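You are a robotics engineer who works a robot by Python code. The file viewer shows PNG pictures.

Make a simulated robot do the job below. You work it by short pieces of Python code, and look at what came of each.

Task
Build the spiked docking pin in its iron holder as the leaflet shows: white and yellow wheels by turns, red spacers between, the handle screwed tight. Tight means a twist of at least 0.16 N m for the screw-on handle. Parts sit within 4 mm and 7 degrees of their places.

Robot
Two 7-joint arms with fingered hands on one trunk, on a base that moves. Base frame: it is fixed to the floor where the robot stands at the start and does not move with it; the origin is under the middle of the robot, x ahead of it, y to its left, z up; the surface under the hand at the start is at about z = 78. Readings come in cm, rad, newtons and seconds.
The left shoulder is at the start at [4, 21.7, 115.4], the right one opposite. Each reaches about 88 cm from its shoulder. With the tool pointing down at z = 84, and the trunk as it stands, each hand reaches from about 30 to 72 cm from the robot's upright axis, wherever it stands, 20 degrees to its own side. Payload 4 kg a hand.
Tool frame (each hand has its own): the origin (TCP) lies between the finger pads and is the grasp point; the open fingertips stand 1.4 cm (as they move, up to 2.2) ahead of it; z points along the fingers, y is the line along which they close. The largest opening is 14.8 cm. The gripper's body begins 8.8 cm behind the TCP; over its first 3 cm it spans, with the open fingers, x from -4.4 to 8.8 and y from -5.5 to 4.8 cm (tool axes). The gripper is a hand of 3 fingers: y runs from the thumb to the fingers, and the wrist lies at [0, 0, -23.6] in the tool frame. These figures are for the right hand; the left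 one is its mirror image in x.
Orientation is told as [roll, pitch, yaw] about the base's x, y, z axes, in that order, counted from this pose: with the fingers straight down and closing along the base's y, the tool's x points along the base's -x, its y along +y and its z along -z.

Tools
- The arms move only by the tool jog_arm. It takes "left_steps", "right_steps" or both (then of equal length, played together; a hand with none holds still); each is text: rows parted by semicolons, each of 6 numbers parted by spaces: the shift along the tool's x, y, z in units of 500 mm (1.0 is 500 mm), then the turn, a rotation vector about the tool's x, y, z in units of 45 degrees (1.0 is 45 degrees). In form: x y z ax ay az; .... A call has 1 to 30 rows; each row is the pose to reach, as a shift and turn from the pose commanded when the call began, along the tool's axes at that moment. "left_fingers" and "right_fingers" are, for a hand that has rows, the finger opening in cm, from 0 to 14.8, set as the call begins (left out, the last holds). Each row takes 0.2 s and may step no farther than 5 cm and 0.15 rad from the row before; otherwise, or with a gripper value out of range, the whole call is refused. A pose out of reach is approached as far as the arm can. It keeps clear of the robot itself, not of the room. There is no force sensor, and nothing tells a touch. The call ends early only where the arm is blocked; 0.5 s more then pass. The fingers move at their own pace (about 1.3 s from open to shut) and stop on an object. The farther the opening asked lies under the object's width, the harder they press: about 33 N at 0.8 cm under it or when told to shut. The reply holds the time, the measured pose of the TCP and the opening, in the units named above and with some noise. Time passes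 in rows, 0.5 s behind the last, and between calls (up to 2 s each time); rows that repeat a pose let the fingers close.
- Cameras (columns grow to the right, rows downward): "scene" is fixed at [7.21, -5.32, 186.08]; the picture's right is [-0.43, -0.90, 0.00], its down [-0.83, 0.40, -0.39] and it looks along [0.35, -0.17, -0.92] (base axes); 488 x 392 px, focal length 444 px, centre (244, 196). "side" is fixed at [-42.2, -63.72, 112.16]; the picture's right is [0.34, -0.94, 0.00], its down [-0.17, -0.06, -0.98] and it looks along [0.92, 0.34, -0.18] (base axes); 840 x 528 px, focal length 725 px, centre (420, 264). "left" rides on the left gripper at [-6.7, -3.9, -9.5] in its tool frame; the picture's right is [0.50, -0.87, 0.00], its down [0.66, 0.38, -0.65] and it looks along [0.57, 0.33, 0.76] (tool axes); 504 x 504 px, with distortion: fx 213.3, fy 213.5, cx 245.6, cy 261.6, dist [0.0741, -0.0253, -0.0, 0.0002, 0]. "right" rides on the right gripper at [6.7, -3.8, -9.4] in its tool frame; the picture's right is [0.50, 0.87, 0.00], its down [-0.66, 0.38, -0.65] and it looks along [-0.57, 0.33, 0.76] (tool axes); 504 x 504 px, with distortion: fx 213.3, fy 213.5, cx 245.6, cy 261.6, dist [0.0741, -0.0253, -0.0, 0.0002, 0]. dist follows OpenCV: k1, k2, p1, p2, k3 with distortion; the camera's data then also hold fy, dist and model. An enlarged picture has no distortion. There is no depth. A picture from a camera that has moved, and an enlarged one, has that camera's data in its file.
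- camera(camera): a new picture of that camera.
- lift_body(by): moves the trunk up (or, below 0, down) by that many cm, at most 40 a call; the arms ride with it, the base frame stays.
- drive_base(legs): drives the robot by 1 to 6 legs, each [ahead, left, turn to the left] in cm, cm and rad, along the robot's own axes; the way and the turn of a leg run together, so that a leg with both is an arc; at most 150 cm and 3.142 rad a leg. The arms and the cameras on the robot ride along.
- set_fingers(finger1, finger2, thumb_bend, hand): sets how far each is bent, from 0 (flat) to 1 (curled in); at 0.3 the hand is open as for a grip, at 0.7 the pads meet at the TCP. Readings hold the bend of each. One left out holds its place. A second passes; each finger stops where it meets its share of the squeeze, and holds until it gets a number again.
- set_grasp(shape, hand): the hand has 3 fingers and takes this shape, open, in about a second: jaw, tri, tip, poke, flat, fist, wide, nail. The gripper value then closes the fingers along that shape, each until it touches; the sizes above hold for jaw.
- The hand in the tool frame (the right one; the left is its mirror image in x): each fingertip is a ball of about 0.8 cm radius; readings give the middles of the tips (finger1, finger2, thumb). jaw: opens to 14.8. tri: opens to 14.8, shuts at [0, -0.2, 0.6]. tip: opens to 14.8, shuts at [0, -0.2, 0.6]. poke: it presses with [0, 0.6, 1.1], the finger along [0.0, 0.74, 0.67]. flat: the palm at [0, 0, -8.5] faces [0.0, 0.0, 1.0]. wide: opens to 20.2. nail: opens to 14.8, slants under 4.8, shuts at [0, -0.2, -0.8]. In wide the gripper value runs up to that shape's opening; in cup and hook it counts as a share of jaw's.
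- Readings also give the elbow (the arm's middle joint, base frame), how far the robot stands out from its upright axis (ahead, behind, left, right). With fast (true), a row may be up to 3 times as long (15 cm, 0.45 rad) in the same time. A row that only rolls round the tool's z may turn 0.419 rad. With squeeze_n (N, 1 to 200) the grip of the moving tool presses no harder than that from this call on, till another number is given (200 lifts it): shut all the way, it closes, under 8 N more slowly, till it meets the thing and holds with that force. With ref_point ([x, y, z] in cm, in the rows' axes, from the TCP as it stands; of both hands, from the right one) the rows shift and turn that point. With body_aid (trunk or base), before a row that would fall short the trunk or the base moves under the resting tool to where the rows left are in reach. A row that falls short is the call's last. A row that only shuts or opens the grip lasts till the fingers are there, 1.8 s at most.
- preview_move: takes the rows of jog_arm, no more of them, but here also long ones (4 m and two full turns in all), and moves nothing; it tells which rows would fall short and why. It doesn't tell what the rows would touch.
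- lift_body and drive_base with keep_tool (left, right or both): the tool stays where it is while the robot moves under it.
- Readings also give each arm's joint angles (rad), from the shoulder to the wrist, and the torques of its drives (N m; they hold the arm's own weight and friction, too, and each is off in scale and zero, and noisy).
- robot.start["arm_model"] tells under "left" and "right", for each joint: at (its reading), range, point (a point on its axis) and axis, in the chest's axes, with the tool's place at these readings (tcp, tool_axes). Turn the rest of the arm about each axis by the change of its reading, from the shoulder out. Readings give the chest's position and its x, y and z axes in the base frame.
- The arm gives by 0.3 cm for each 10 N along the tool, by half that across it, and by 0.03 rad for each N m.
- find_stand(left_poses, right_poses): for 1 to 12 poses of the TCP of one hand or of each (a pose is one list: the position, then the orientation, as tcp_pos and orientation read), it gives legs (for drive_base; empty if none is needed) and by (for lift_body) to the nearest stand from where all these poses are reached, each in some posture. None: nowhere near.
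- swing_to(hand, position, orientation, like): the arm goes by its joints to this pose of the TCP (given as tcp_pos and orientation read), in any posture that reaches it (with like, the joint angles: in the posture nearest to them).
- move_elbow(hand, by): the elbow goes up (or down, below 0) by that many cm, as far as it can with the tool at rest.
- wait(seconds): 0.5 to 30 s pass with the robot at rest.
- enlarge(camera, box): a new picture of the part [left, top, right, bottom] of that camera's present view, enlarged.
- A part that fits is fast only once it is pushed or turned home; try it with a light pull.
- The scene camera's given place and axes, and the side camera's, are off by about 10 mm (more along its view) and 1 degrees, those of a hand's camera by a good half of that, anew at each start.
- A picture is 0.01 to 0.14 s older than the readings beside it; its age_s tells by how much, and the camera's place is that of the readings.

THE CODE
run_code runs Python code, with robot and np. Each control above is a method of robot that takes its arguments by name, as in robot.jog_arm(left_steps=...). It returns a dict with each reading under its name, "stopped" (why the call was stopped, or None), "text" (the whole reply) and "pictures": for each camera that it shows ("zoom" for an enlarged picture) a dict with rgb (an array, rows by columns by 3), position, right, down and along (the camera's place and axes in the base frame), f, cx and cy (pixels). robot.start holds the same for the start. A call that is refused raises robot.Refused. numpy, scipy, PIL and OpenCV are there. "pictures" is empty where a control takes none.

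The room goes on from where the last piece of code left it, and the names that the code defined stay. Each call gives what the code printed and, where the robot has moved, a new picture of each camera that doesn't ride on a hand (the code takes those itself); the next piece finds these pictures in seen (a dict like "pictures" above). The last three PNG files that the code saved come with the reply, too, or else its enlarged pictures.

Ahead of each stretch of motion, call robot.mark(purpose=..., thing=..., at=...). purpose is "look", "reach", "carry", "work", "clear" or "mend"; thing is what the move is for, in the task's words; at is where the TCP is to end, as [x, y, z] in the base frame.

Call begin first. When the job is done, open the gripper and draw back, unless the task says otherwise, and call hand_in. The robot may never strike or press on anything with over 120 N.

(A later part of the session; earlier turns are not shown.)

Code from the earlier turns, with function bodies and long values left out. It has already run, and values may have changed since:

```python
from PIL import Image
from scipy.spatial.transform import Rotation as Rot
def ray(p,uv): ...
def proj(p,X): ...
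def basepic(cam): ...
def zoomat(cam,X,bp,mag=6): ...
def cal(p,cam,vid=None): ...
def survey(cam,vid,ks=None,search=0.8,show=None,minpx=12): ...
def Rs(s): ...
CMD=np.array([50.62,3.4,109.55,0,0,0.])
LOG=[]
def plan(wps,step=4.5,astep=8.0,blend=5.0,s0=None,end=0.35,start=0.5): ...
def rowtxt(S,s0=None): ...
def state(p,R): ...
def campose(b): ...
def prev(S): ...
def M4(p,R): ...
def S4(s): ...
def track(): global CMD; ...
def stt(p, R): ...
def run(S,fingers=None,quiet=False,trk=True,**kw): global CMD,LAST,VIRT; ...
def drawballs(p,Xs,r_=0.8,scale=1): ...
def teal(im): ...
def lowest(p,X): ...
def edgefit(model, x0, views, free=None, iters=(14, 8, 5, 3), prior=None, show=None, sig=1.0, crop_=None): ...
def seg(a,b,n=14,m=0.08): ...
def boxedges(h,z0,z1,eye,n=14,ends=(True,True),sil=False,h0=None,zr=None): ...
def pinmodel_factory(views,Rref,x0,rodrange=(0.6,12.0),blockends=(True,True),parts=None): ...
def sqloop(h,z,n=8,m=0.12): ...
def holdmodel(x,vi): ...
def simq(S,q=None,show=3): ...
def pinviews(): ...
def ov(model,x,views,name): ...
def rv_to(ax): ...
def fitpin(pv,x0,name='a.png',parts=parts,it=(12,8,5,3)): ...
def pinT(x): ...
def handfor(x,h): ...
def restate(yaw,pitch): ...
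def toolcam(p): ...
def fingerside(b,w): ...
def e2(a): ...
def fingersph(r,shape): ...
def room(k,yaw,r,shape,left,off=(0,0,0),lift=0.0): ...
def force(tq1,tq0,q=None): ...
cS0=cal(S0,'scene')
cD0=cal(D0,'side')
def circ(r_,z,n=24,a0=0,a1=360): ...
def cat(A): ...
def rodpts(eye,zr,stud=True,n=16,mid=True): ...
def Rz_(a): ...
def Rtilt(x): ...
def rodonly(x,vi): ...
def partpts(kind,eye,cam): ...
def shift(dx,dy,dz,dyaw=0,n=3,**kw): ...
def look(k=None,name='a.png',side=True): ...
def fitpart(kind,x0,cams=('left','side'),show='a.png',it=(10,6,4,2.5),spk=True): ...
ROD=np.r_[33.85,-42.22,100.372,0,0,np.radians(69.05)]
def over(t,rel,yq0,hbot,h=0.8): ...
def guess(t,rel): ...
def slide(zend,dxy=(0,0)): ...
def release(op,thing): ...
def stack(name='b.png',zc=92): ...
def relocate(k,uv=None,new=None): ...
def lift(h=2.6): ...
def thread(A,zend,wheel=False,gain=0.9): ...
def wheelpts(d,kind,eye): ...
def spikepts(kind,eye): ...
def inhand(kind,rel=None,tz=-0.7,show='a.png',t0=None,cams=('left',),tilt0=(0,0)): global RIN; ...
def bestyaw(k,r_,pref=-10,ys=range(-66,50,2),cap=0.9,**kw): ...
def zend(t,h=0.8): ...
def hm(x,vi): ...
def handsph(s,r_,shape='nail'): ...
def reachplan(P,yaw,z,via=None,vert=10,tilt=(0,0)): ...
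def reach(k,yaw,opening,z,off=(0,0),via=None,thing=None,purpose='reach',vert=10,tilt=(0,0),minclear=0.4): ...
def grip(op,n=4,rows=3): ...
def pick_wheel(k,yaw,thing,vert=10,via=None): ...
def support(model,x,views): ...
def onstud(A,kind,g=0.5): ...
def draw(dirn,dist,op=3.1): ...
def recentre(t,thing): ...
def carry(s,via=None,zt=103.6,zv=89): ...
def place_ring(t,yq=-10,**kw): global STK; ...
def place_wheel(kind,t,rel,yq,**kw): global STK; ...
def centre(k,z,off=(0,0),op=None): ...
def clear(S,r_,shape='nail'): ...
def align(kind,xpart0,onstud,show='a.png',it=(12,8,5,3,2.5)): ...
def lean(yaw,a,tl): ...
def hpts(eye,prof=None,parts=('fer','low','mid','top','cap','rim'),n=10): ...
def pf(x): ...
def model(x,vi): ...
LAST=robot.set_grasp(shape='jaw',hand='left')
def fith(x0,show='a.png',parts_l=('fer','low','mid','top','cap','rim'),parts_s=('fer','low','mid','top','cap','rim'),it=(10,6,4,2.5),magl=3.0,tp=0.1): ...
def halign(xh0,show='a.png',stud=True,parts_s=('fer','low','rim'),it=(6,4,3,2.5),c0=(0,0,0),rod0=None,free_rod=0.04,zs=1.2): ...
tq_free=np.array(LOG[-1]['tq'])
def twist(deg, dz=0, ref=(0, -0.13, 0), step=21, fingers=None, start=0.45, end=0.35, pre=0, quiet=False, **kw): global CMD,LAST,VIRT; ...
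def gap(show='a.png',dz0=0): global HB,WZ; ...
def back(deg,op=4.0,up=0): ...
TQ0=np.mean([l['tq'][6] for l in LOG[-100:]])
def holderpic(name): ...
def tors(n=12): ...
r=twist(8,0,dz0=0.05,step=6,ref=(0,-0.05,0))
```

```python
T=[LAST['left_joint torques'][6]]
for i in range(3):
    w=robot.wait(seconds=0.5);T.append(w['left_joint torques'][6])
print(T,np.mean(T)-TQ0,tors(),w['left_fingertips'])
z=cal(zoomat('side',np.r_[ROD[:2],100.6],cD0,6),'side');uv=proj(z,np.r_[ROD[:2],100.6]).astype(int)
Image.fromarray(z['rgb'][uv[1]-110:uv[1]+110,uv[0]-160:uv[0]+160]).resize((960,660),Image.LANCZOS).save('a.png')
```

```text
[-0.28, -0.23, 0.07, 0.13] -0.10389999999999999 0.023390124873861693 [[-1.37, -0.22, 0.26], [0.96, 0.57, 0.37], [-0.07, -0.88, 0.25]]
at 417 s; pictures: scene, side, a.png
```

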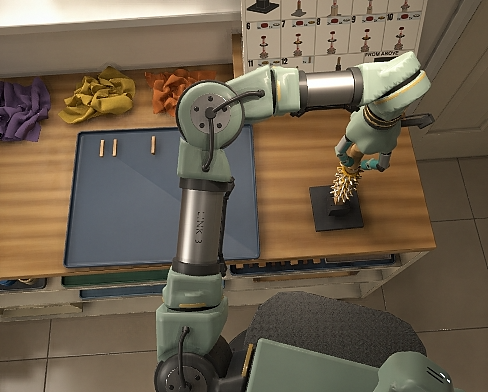

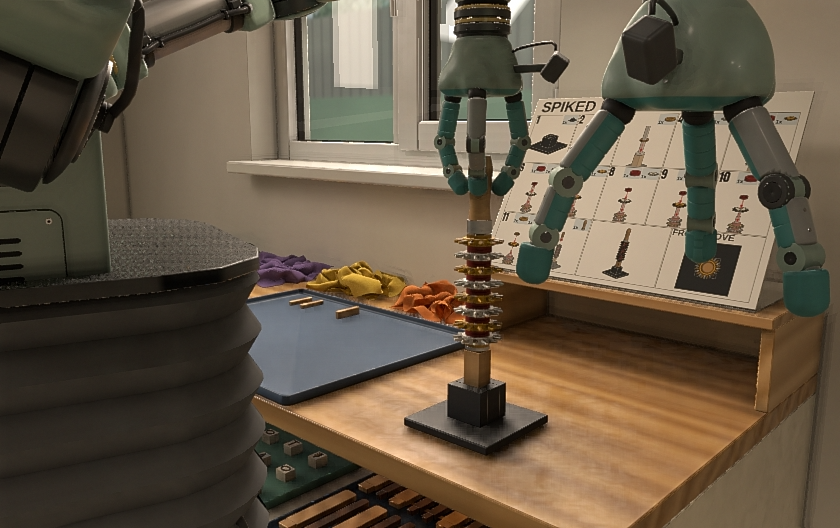

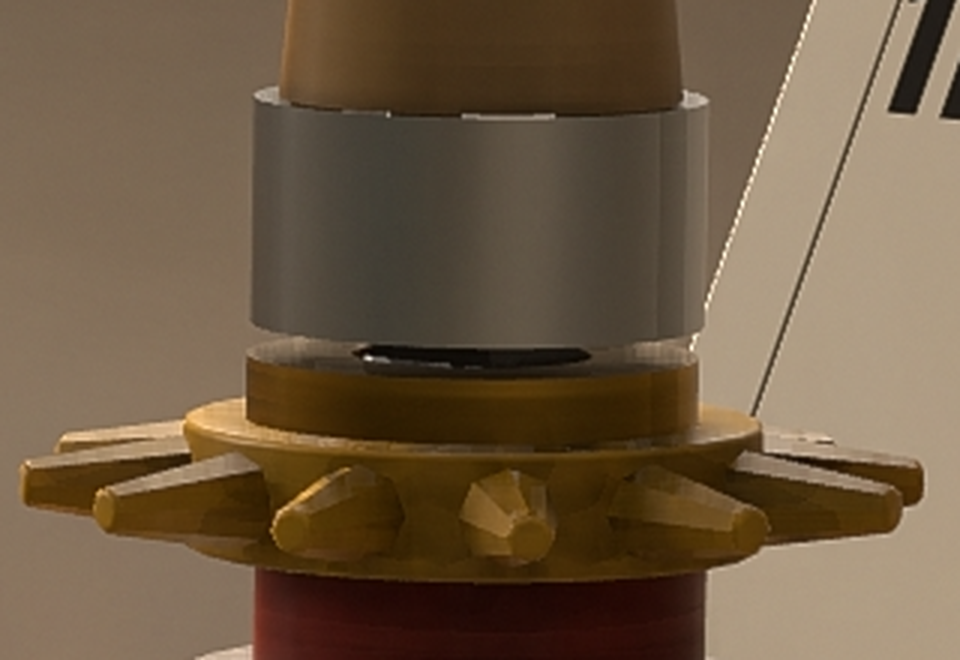

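```python
LAST=w;print(w['left_gripper_width'],w['left_joint torques'],force(w['left_joint torques'],tq_free))
print('tool y in world',Rs(CMD)[:,1].round(2),'x',Rs(CMD)[:,0].round(2))
b=basepic('left');Image.fromarray(zoomat('left',CMD[:3]+[0,0,-1],cal(b,'left'),1.8)['rgb']).save('a.png')
s1=zoomat('side',[34,-42.3,104],cD0,6)['rgb'][:,200:640];s2=zoomat('side',[33.85,-42.2,84],cD0,4.2)['rgb'];Image.fromarray(np.hstack([s1,s2])).save('b.png')
Image.fromarray(zoomat('scene',[34,-42.3,96],cS0,4)['rgb']).save('c.png')
```

```text
1.36 [17.86, 4.36, 6.11, -2.65, -0.95, -0.2, 0.13] [-5.105  0.22   1.473]
tool y in world [0.98 0.17 0.  ] x [-0.17  0.98 -0.  ]
at 417 s; pictures: a.png, b.png, c.png
```

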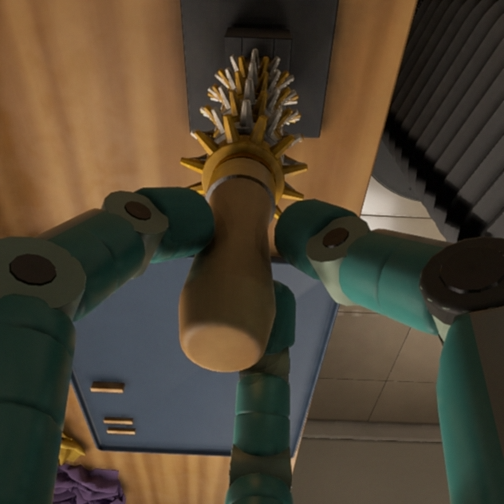

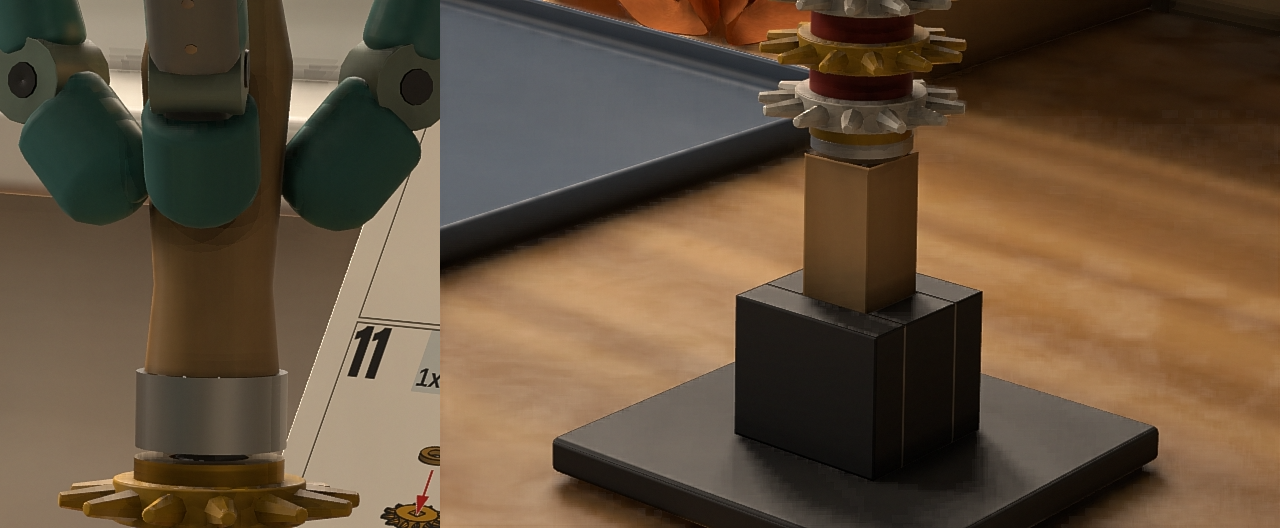

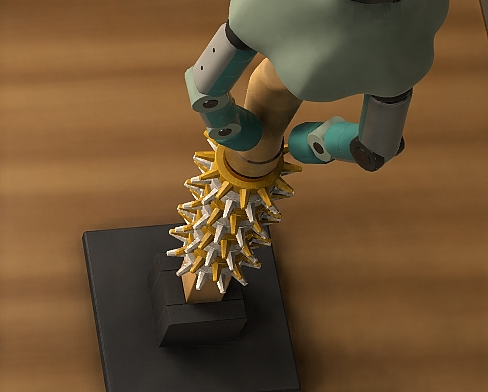

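```python
xh,th,ah=fith(np.r_[34.6,-42.2,100.7,0,0.03],show='a.png',parts_s=('fer','low','rim'),parts_l=('low','rim','cap','top'),magl=2.2,it=(20,12,8,4,2.5),tp=0.03)
print('at grip in tool',(th[:2]+ah[:2]*5.5).round(2))
# lean of the pin from the scene camera: compare with the picture at rest
im=Image.open('a.png');im.resize((im.width*2,im.height*2),Image.LANCZOS).save('a.png')
```

```text
bottom [ 34.71 -41.98 100.51] tilt [-0.3   2.16] cam [ 0.04  0.14 -0.07] | in tool [0.12 0.69 5.87] axis [0.02 2.07] e 0.27
at grip in tool [0.12 0.89]
at 417 s; pictures: a.png
```

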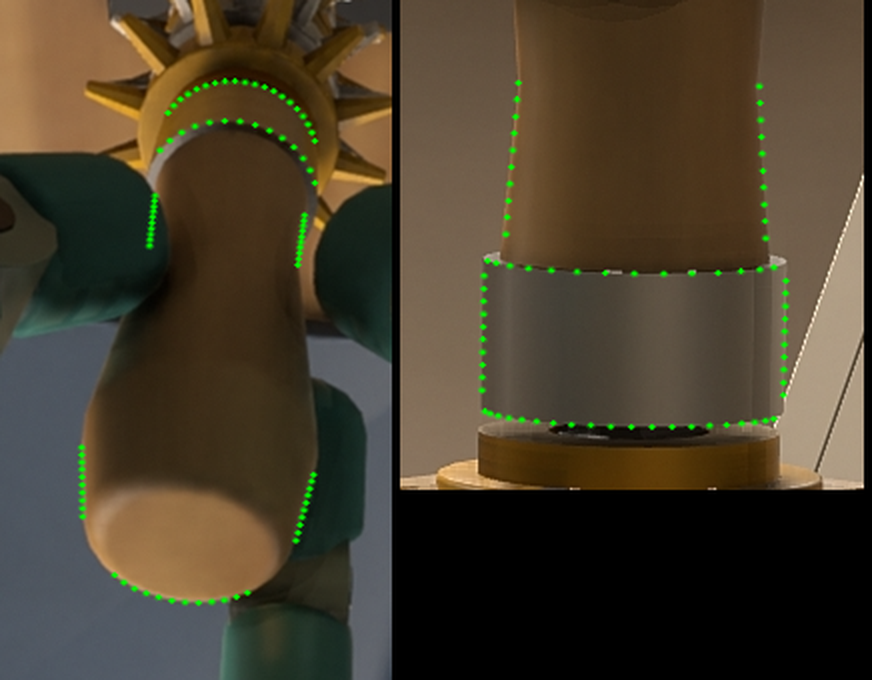

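```python
robot.mark(purpose='mend',thing='handle',at=[float(CMD[0]-0.12),float(CMD[1]),float(CMD[2]+0.25)])
s0=CMD.copy();r=run([s0+[-0.12,0,0,0,0,0],s0+[-0.15,-0.03,0.25,0,0,0]],fingers=4.2,trk=False);print(r['left_fingertips'],r['left_joint torques'])
xh,th,ah=fith(np.r_[33.95,-42.2,100.5,0,0],show='a.png',parts_s=('fer','low','rim'),parts_l=('low','mid','rim','cap','top'),magl=2.2,it=(14,8,4,2.5),tp=0.03)
print('at grip in tool',(th[:2]+ah[:2]*5.5).round(2));HB=np.r_[33.89,-42.23,100.5];g=gap('b.png');holderpic('c.png')
```

```text
t 417.6 cmd [ 33.99 -42.23 106.71 -79.98  -0.04  -0.03] err [-0.03  0.02 -0.01  0.09  0.04  0.11] camerr [ 0.08  0.03 -0.02 -0.01 -0.01  0.1 ] 
  w 4.23 q [ 2.04  0.23 -1.78  1.5  -1.69  1.83 -1.62] chest z 115.14
[[-2.55, 1.5, 0.6], [2.47, 1.5, 0.63], [0.04, -2.93, 0.62]] [18.48, 1.68, 7.02, -2.7, 0.11, 0.13, -0.04]
bottom [ 33.95 -42.18 100.47] tilt [-0.27  0.4 ] cam [ 0.02  0.11 -0.02] | in tool [ 0.15 -0.08  6.25] axis [0.15 0.47] e 0.30
at grip in tool [ 0.17 -0.04]
ferrule z 100.488 washer z 100.300 gap 0.188 | side off -0.034 -0.001 tilt [-0.09 -0.03] e 0.37
at 418 s; pictures: scene, side, a.png, b.png, c.png
```

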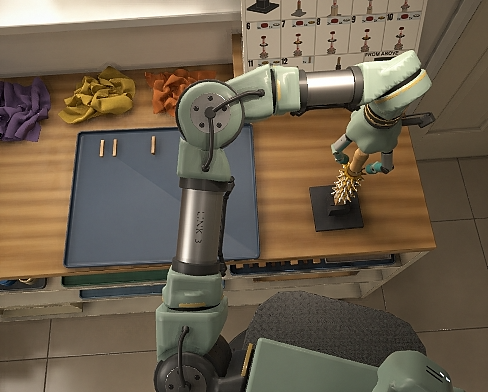

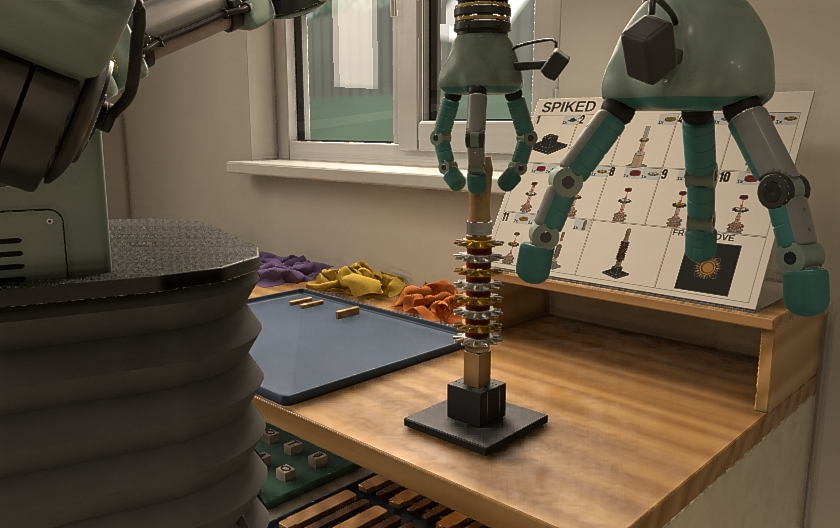

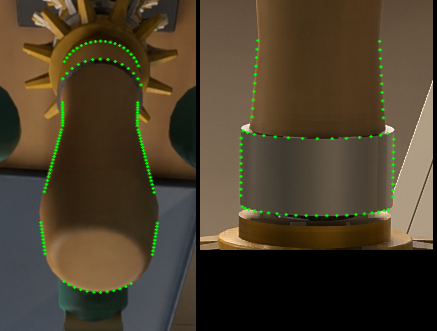

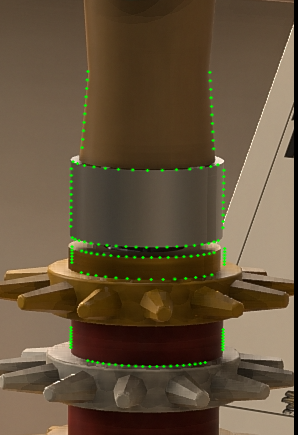

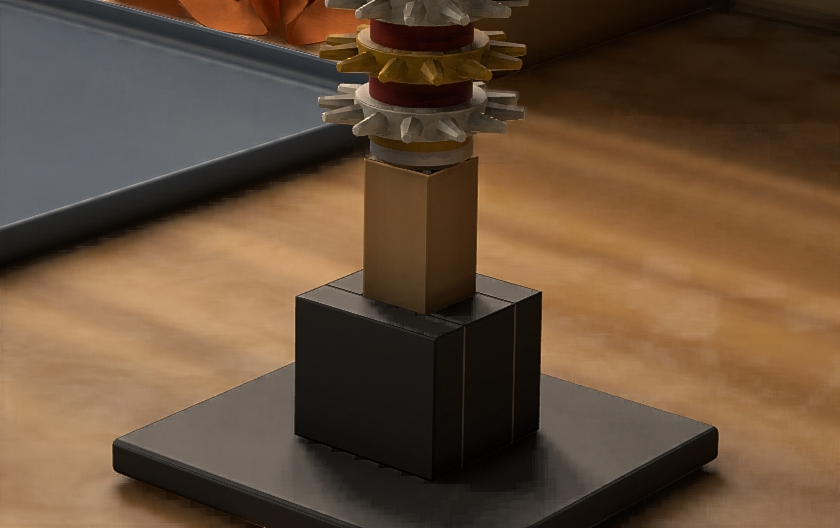

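```python
robot.mark(purpose='work',thing='handle',at=[float(CMD[0]),float(CMD[1]),float(CMD[2]-0.15)])
r=twist(18,0,dz0=0.15,step=9,fingers=1.5,pre=1,ref=(0,-0.05,0));tw=TQ0-r['left_joint torques'][6];print('twist',round(tw,2),force(LOG[-1]['tq'],tq_free))
n=0
while tw<0.24 and n<2 and np.linalg.norm(force(LOG[-1]['tq'],tq_free)[:2])<3.2:
    r=twist(6,0,step=8,ref=(0,-0.05,0));tw=TQ0-r['left_joint torques'][6];print('twist',round(tw,2),force(LOG[-1]['tq'],tq_free));n+=1
robot.mark(purpose='clear',thing='handle',at=[float(CMD[0]),float(CMD[1]),115.0])
r=run([CMD],fingers=6.0,trk=False);print(r['left_joint torques'])
xh,th,ah=fith(np.r_[33.95,-42.2,100.5,0,0],show='a.png',parts_s=('fer','low','rim'),parts_l=('low','mid','rim','cap','top'),magl=2.2,it=(14,8,4,2.5),tp=0.03)
HB=np.r_[33.89,-42.23,100.5];g=gap('b.png');holderpic('c.png')
```

```text
t 419.6 cmd [ 33.99 -42.25 106.56 -97.98  -0.03  -0.04] err [-0.2  -0.04 -0.17  0.45  0.15  0.34] camerr [-0.08 -0.02  0.08  0.48  0.11  0.43] 
  w 2.37 q [ 2.04  0.22 -1.79  1.5  -1.68  1.82 -1.93] tq [19.25, 3.52, 7.85, -2.77, -0.35, -0.21, -0.2] 
  tips [[-1.17, 1.16, 0.37], [1.88, 0.54, 0.47], [-0.05, -1.64, 0.42]]
twist 0.23 [-2.195  0.94  -2.289]
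t 420.6 cmd [  33.99  -42.25  106.56 -103.98   -0.02   -0.04] err [-0.19 -0.04 -0.18  0.09  0.02  0.96] camerr [-0.02  0.09 -0.16  0.24 -0.    1.06] 
  w 2.37 q [ 2.04  0.22 -1.8   1.5  -1.68  1.81 -2.02] tq [19.53, 3.1, 7.82, -2.79, -0.53, -0.22, -0.37] 
  tips [[-1.1, 1.21, 0.37], [1.8, 0.36, 0.46], [-0.05, -1.64, 0.42]]
twist 0.4 [-2.794  0.97  -2.409]
t 422.1 cmd [  33.99  -42.25  106.56 -103.98   -0.02   -0.04] err [ 0.03 -0.09 -0.07  0.02 -0.02 -0.07] camerr [ 0.06  0.    0.01  0.06 -0.03  0.08] 
  w 6.07 q [ 2.04  0.22 -1.8   1.5  -1.68  1.81 -2.04] chest z 115.14
[17.9, 1.98, 7.35, -2.57, 0.01, 0.09, -0.05]
bottom [ 33.69 -42.2  100.51] tilt [-0.18  0.24] cam [ 0.35  0.22 -0.04] | in tool [ 0.26 -0.08  6.1 ] axis [0.28 0.24] e 0.25
ferrule z 100.489 washer z 100.307 gap 0.182 | side off -0.084 -0.050 tilt [-0.13 -0.04] e 0.36
at 422 s; pictures: scene, side, a.png, b.png, c.png
```

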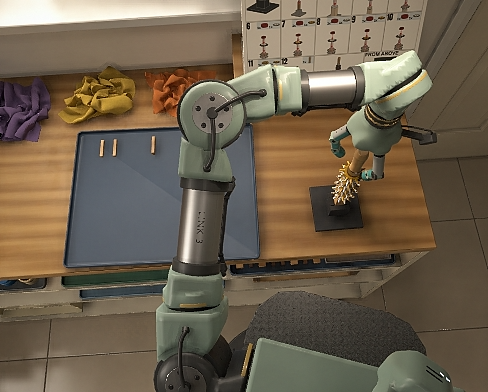

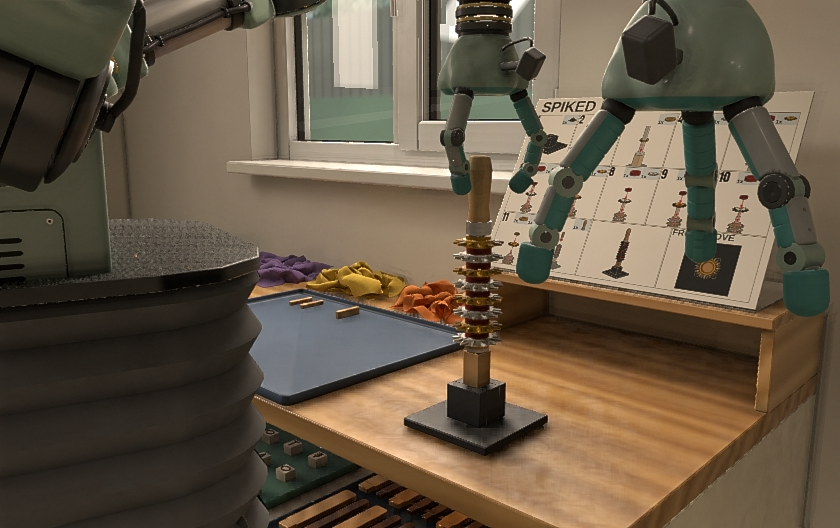

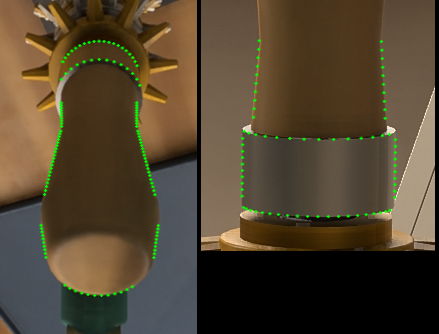

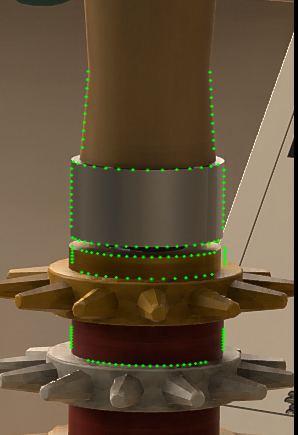

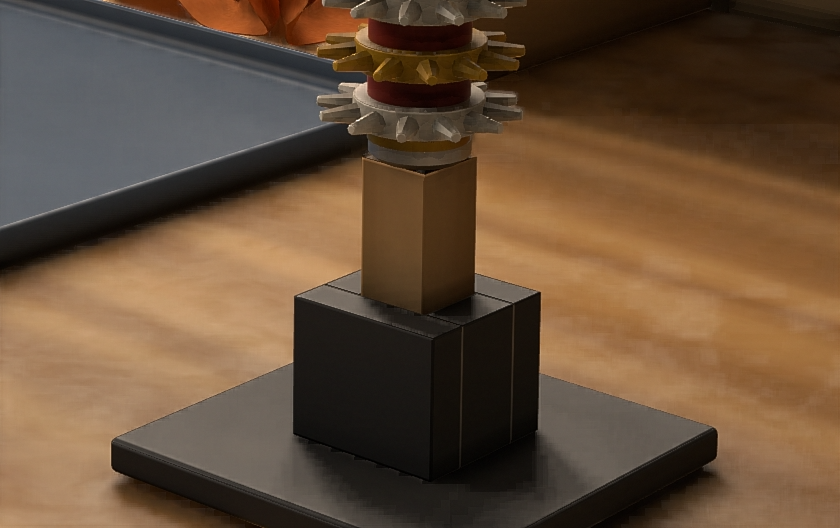

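```python
v=cal(zoomat('side',[33.85,-42.2,84.5],cD0,6),'side')
def zat(u_,v_,X):
    d=ray(v,[u_,v_]);d=d[1] if isinstance(d,tuple) else d;return v['position']+d*(np.linalg.norm(X[:2]-v['position'][:2])/np.linalg.norm(d[:2]))
def box(cx,cy,yaw,h,z0,z1,n=16):
    C=[np.r_[cx,cy,0]+e2(np.degrees(yaw)+a)*h*np.sqrt(2) for a in(45,135,225)]
    return cat([seg(c+[0,0,z0],c+[0,0,z1],n) for c in C]+[seg(C[0]+[0,0,z1],C[1]+[0,0,z1],n),seg(C[1]+[0,0,z1],C[2]+[0,0,z1],n)])
def model(x,vi): return cat([box(x[0],x[1],x[2],x[3],x[4]-3.3,x[4]),box(x[5],x[6],x[7],x[8],x[9]-3.3,x[9])])
u=e2(15.8)[:2]
x0=np.r_[33.85,-42.2,np.radians(67),2.4,82.7,33.85,-42.2,np.radians(66),1.1,86.5]
Image.fromarray(v['rgb']).save('b.png')
best=None
for zt in(82.4,82.7,83.0,83.3):
  for zw in(86.2,86.5,86.8):
    x0[4]=zt;x0[9]=zw;x,e=edgefit(model,x0,[v],iters=(12,8,4,2.5),prior=lambda x:np.r_[(x[:2]-[33.85,-42.2])@u/0.01,(x[5:7]-[33.85,-42.2])@u/0.01]);s_=support(model,x,[v])
    if best is None or s_>best[0]:best=(s_,x)
x,e=edgefit(model,best[1],[v],iters=(2.5,),prior=lambda x:np.r_[(x[:2]-[33.85,-42.2])@u/0.01,(x[5:7]-[33.85,-42.2])@u/0.01],show='a.png',crop_=40)
print(x.round(3),np.degrees(x[[2,7]]),e)
Image.fromarray(zoomat('side',[33.85,-42.2,93.5],cD0,4.6)['rgb'][:,240:600]).resize((720,1056),Image.LANCZOS).save('c.png')
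```

```text
[ 33.836 -42.151   1.171   2.391  83.161  33.838 -42.157   1.125   1.089  87.04 ] [67.074 64.43 ] 0.09248976051561478
at 422 s; pictures: b.png, a.png, c.png
```

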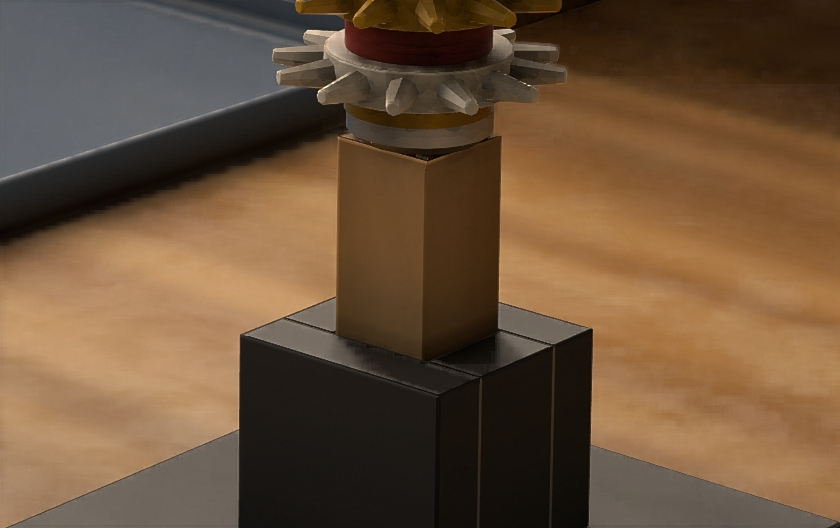

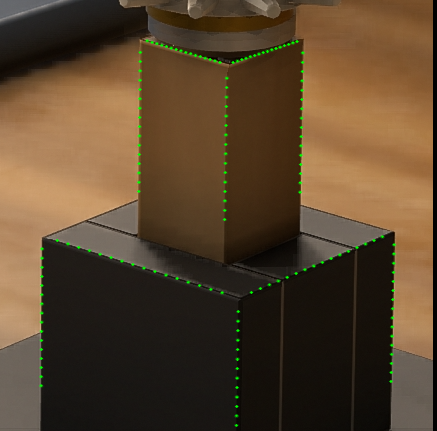

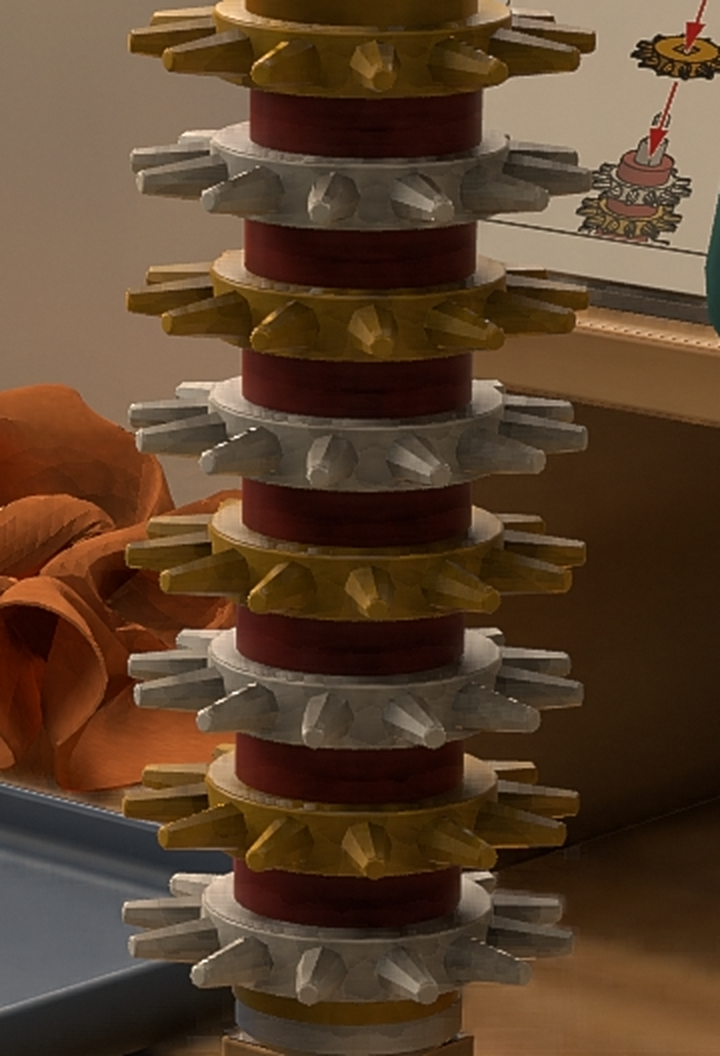

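```python
S=plan([[CMD[0],CMD[1],115.0,CMD[3]],[35.5,-29,116.5,CMD[3]+25]],blend=[3.0],step=4.0,end=0.25,start=0.35);print(S.round(1));print(clear(S,4.0,'jaw'))
print(robot.preview_move(left_steps=rowtxt(S))['text'])
robot.mark(purpose='clear',thing='handle',at=[35.5,-29.0,116.5])
r=run(S,fingers=8.0,trk=False)
HB=np.r_[33.85,-42.2,100.5];g=gap(None)
Image.fromarray(zoomat('side',[33.85,-42.2,93.5],cD0,1.75)['rgb'][:,250:590]).resize((680,1056),Image.LANCZOS).save('a.png')
Image.fromarray(zoomat('scene',[34,-42.3,94],cS0,3.5)['rgb']).save('b.png')
```

```text
[[  34.   -42.3  107.8 -104.    -0.    -0. ]
 [  34.   -42.3  110.4 -104.    -0.    -0. ]
 [  34.   -41.8  114.  -103.1   -0.    -0. ]
 [  34.4  -38.6  115.4  -97.     0.     0. ]
 [  34.8  -35.   115.8  -90.2    0.     0. ]
 [  35.2  -31.9  116.2  -84.4    0.     0. ]
 [  35.4  -29.9  116.4  -80.7    0.     0. ]
 [  35.5  -29.   116.5  -79.     0.     0. ]]
{'handle': 9.0, 'shelf': 9.0, 'leaflet': 9.0, 'pin': 9.0}
every row is in reach
left fingertips at the last pose, as now bent (base frame): [[38.0, -31.8, 115.9], [36.7, -25.4, 116.0], [31.8, -29.7, 115.9]]
t 424.1 cmd [ 35.5  -29.   116.5  -78.98   0.     0.  ] err [-0.05  0.13 -0.13 -0.17  0.26  0.14] camerr [-0.04  0.06 -0.08 -0.08  0.24  0.14] 
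  w 7.88 q [ 2.28  0.54 -1.74  1.76 -1.62  2.03 -1.71] chest z 115.16
ferrule z 100.490 washer z 100.308 gap 0.181 | side off -0.082 -0.046 tilt [-0.2  -0.06] e 0.36
at 424 s; pictures: scene, side, a.png, b.png
```

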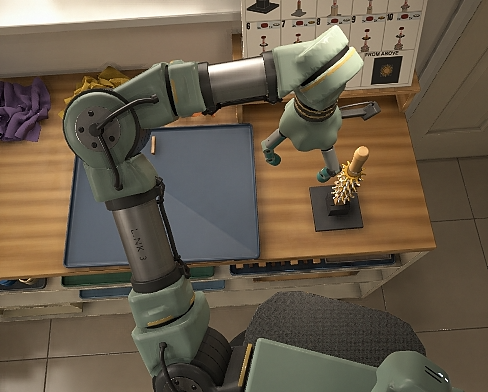

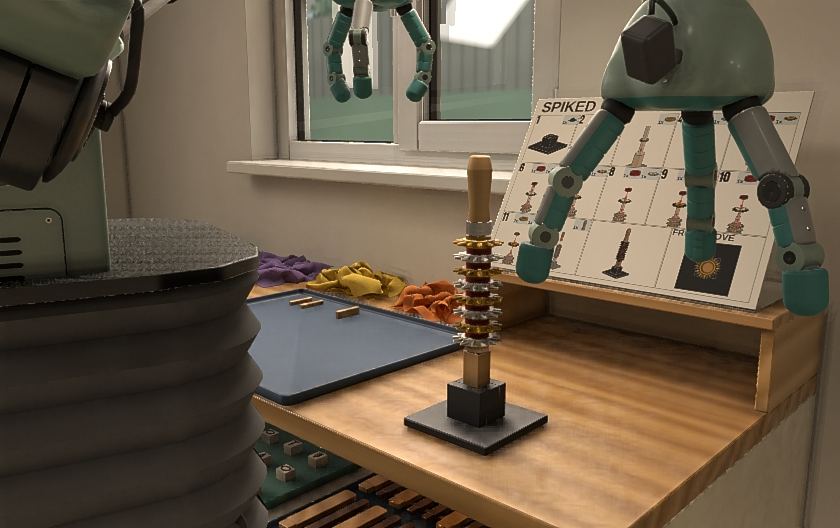

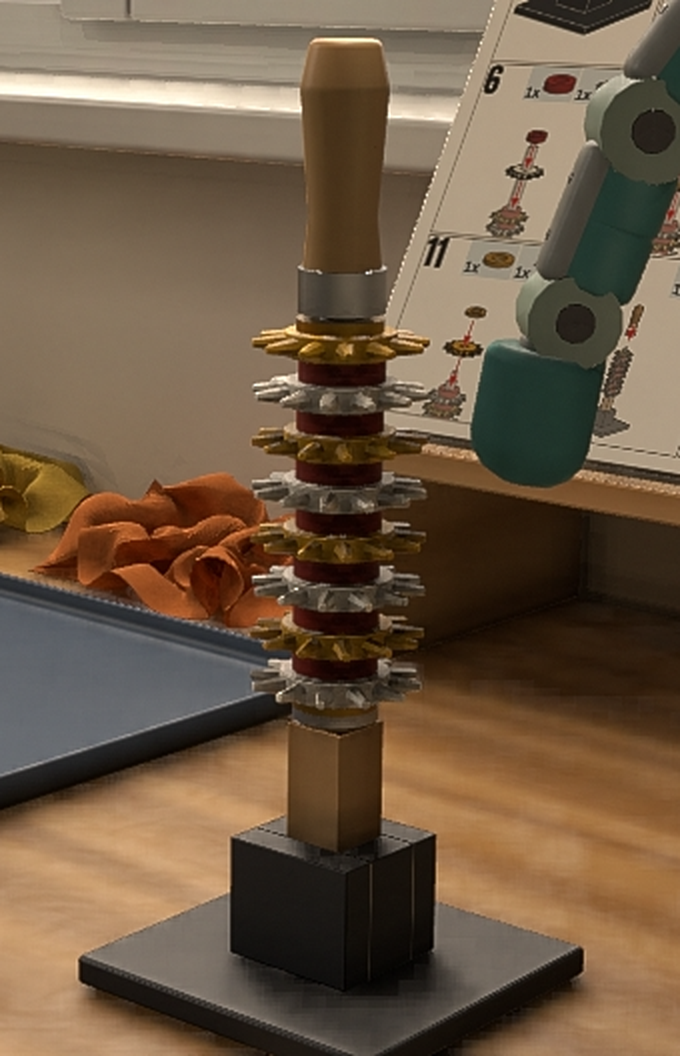

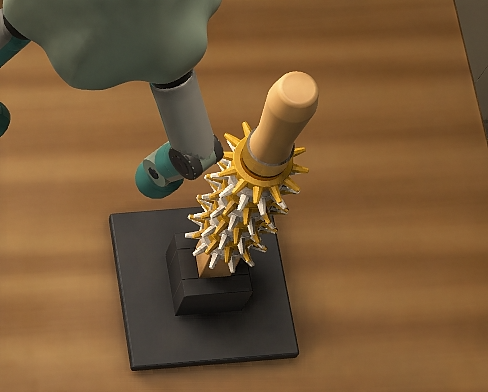

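Request:
hand_in()

```text
Handed in.
```

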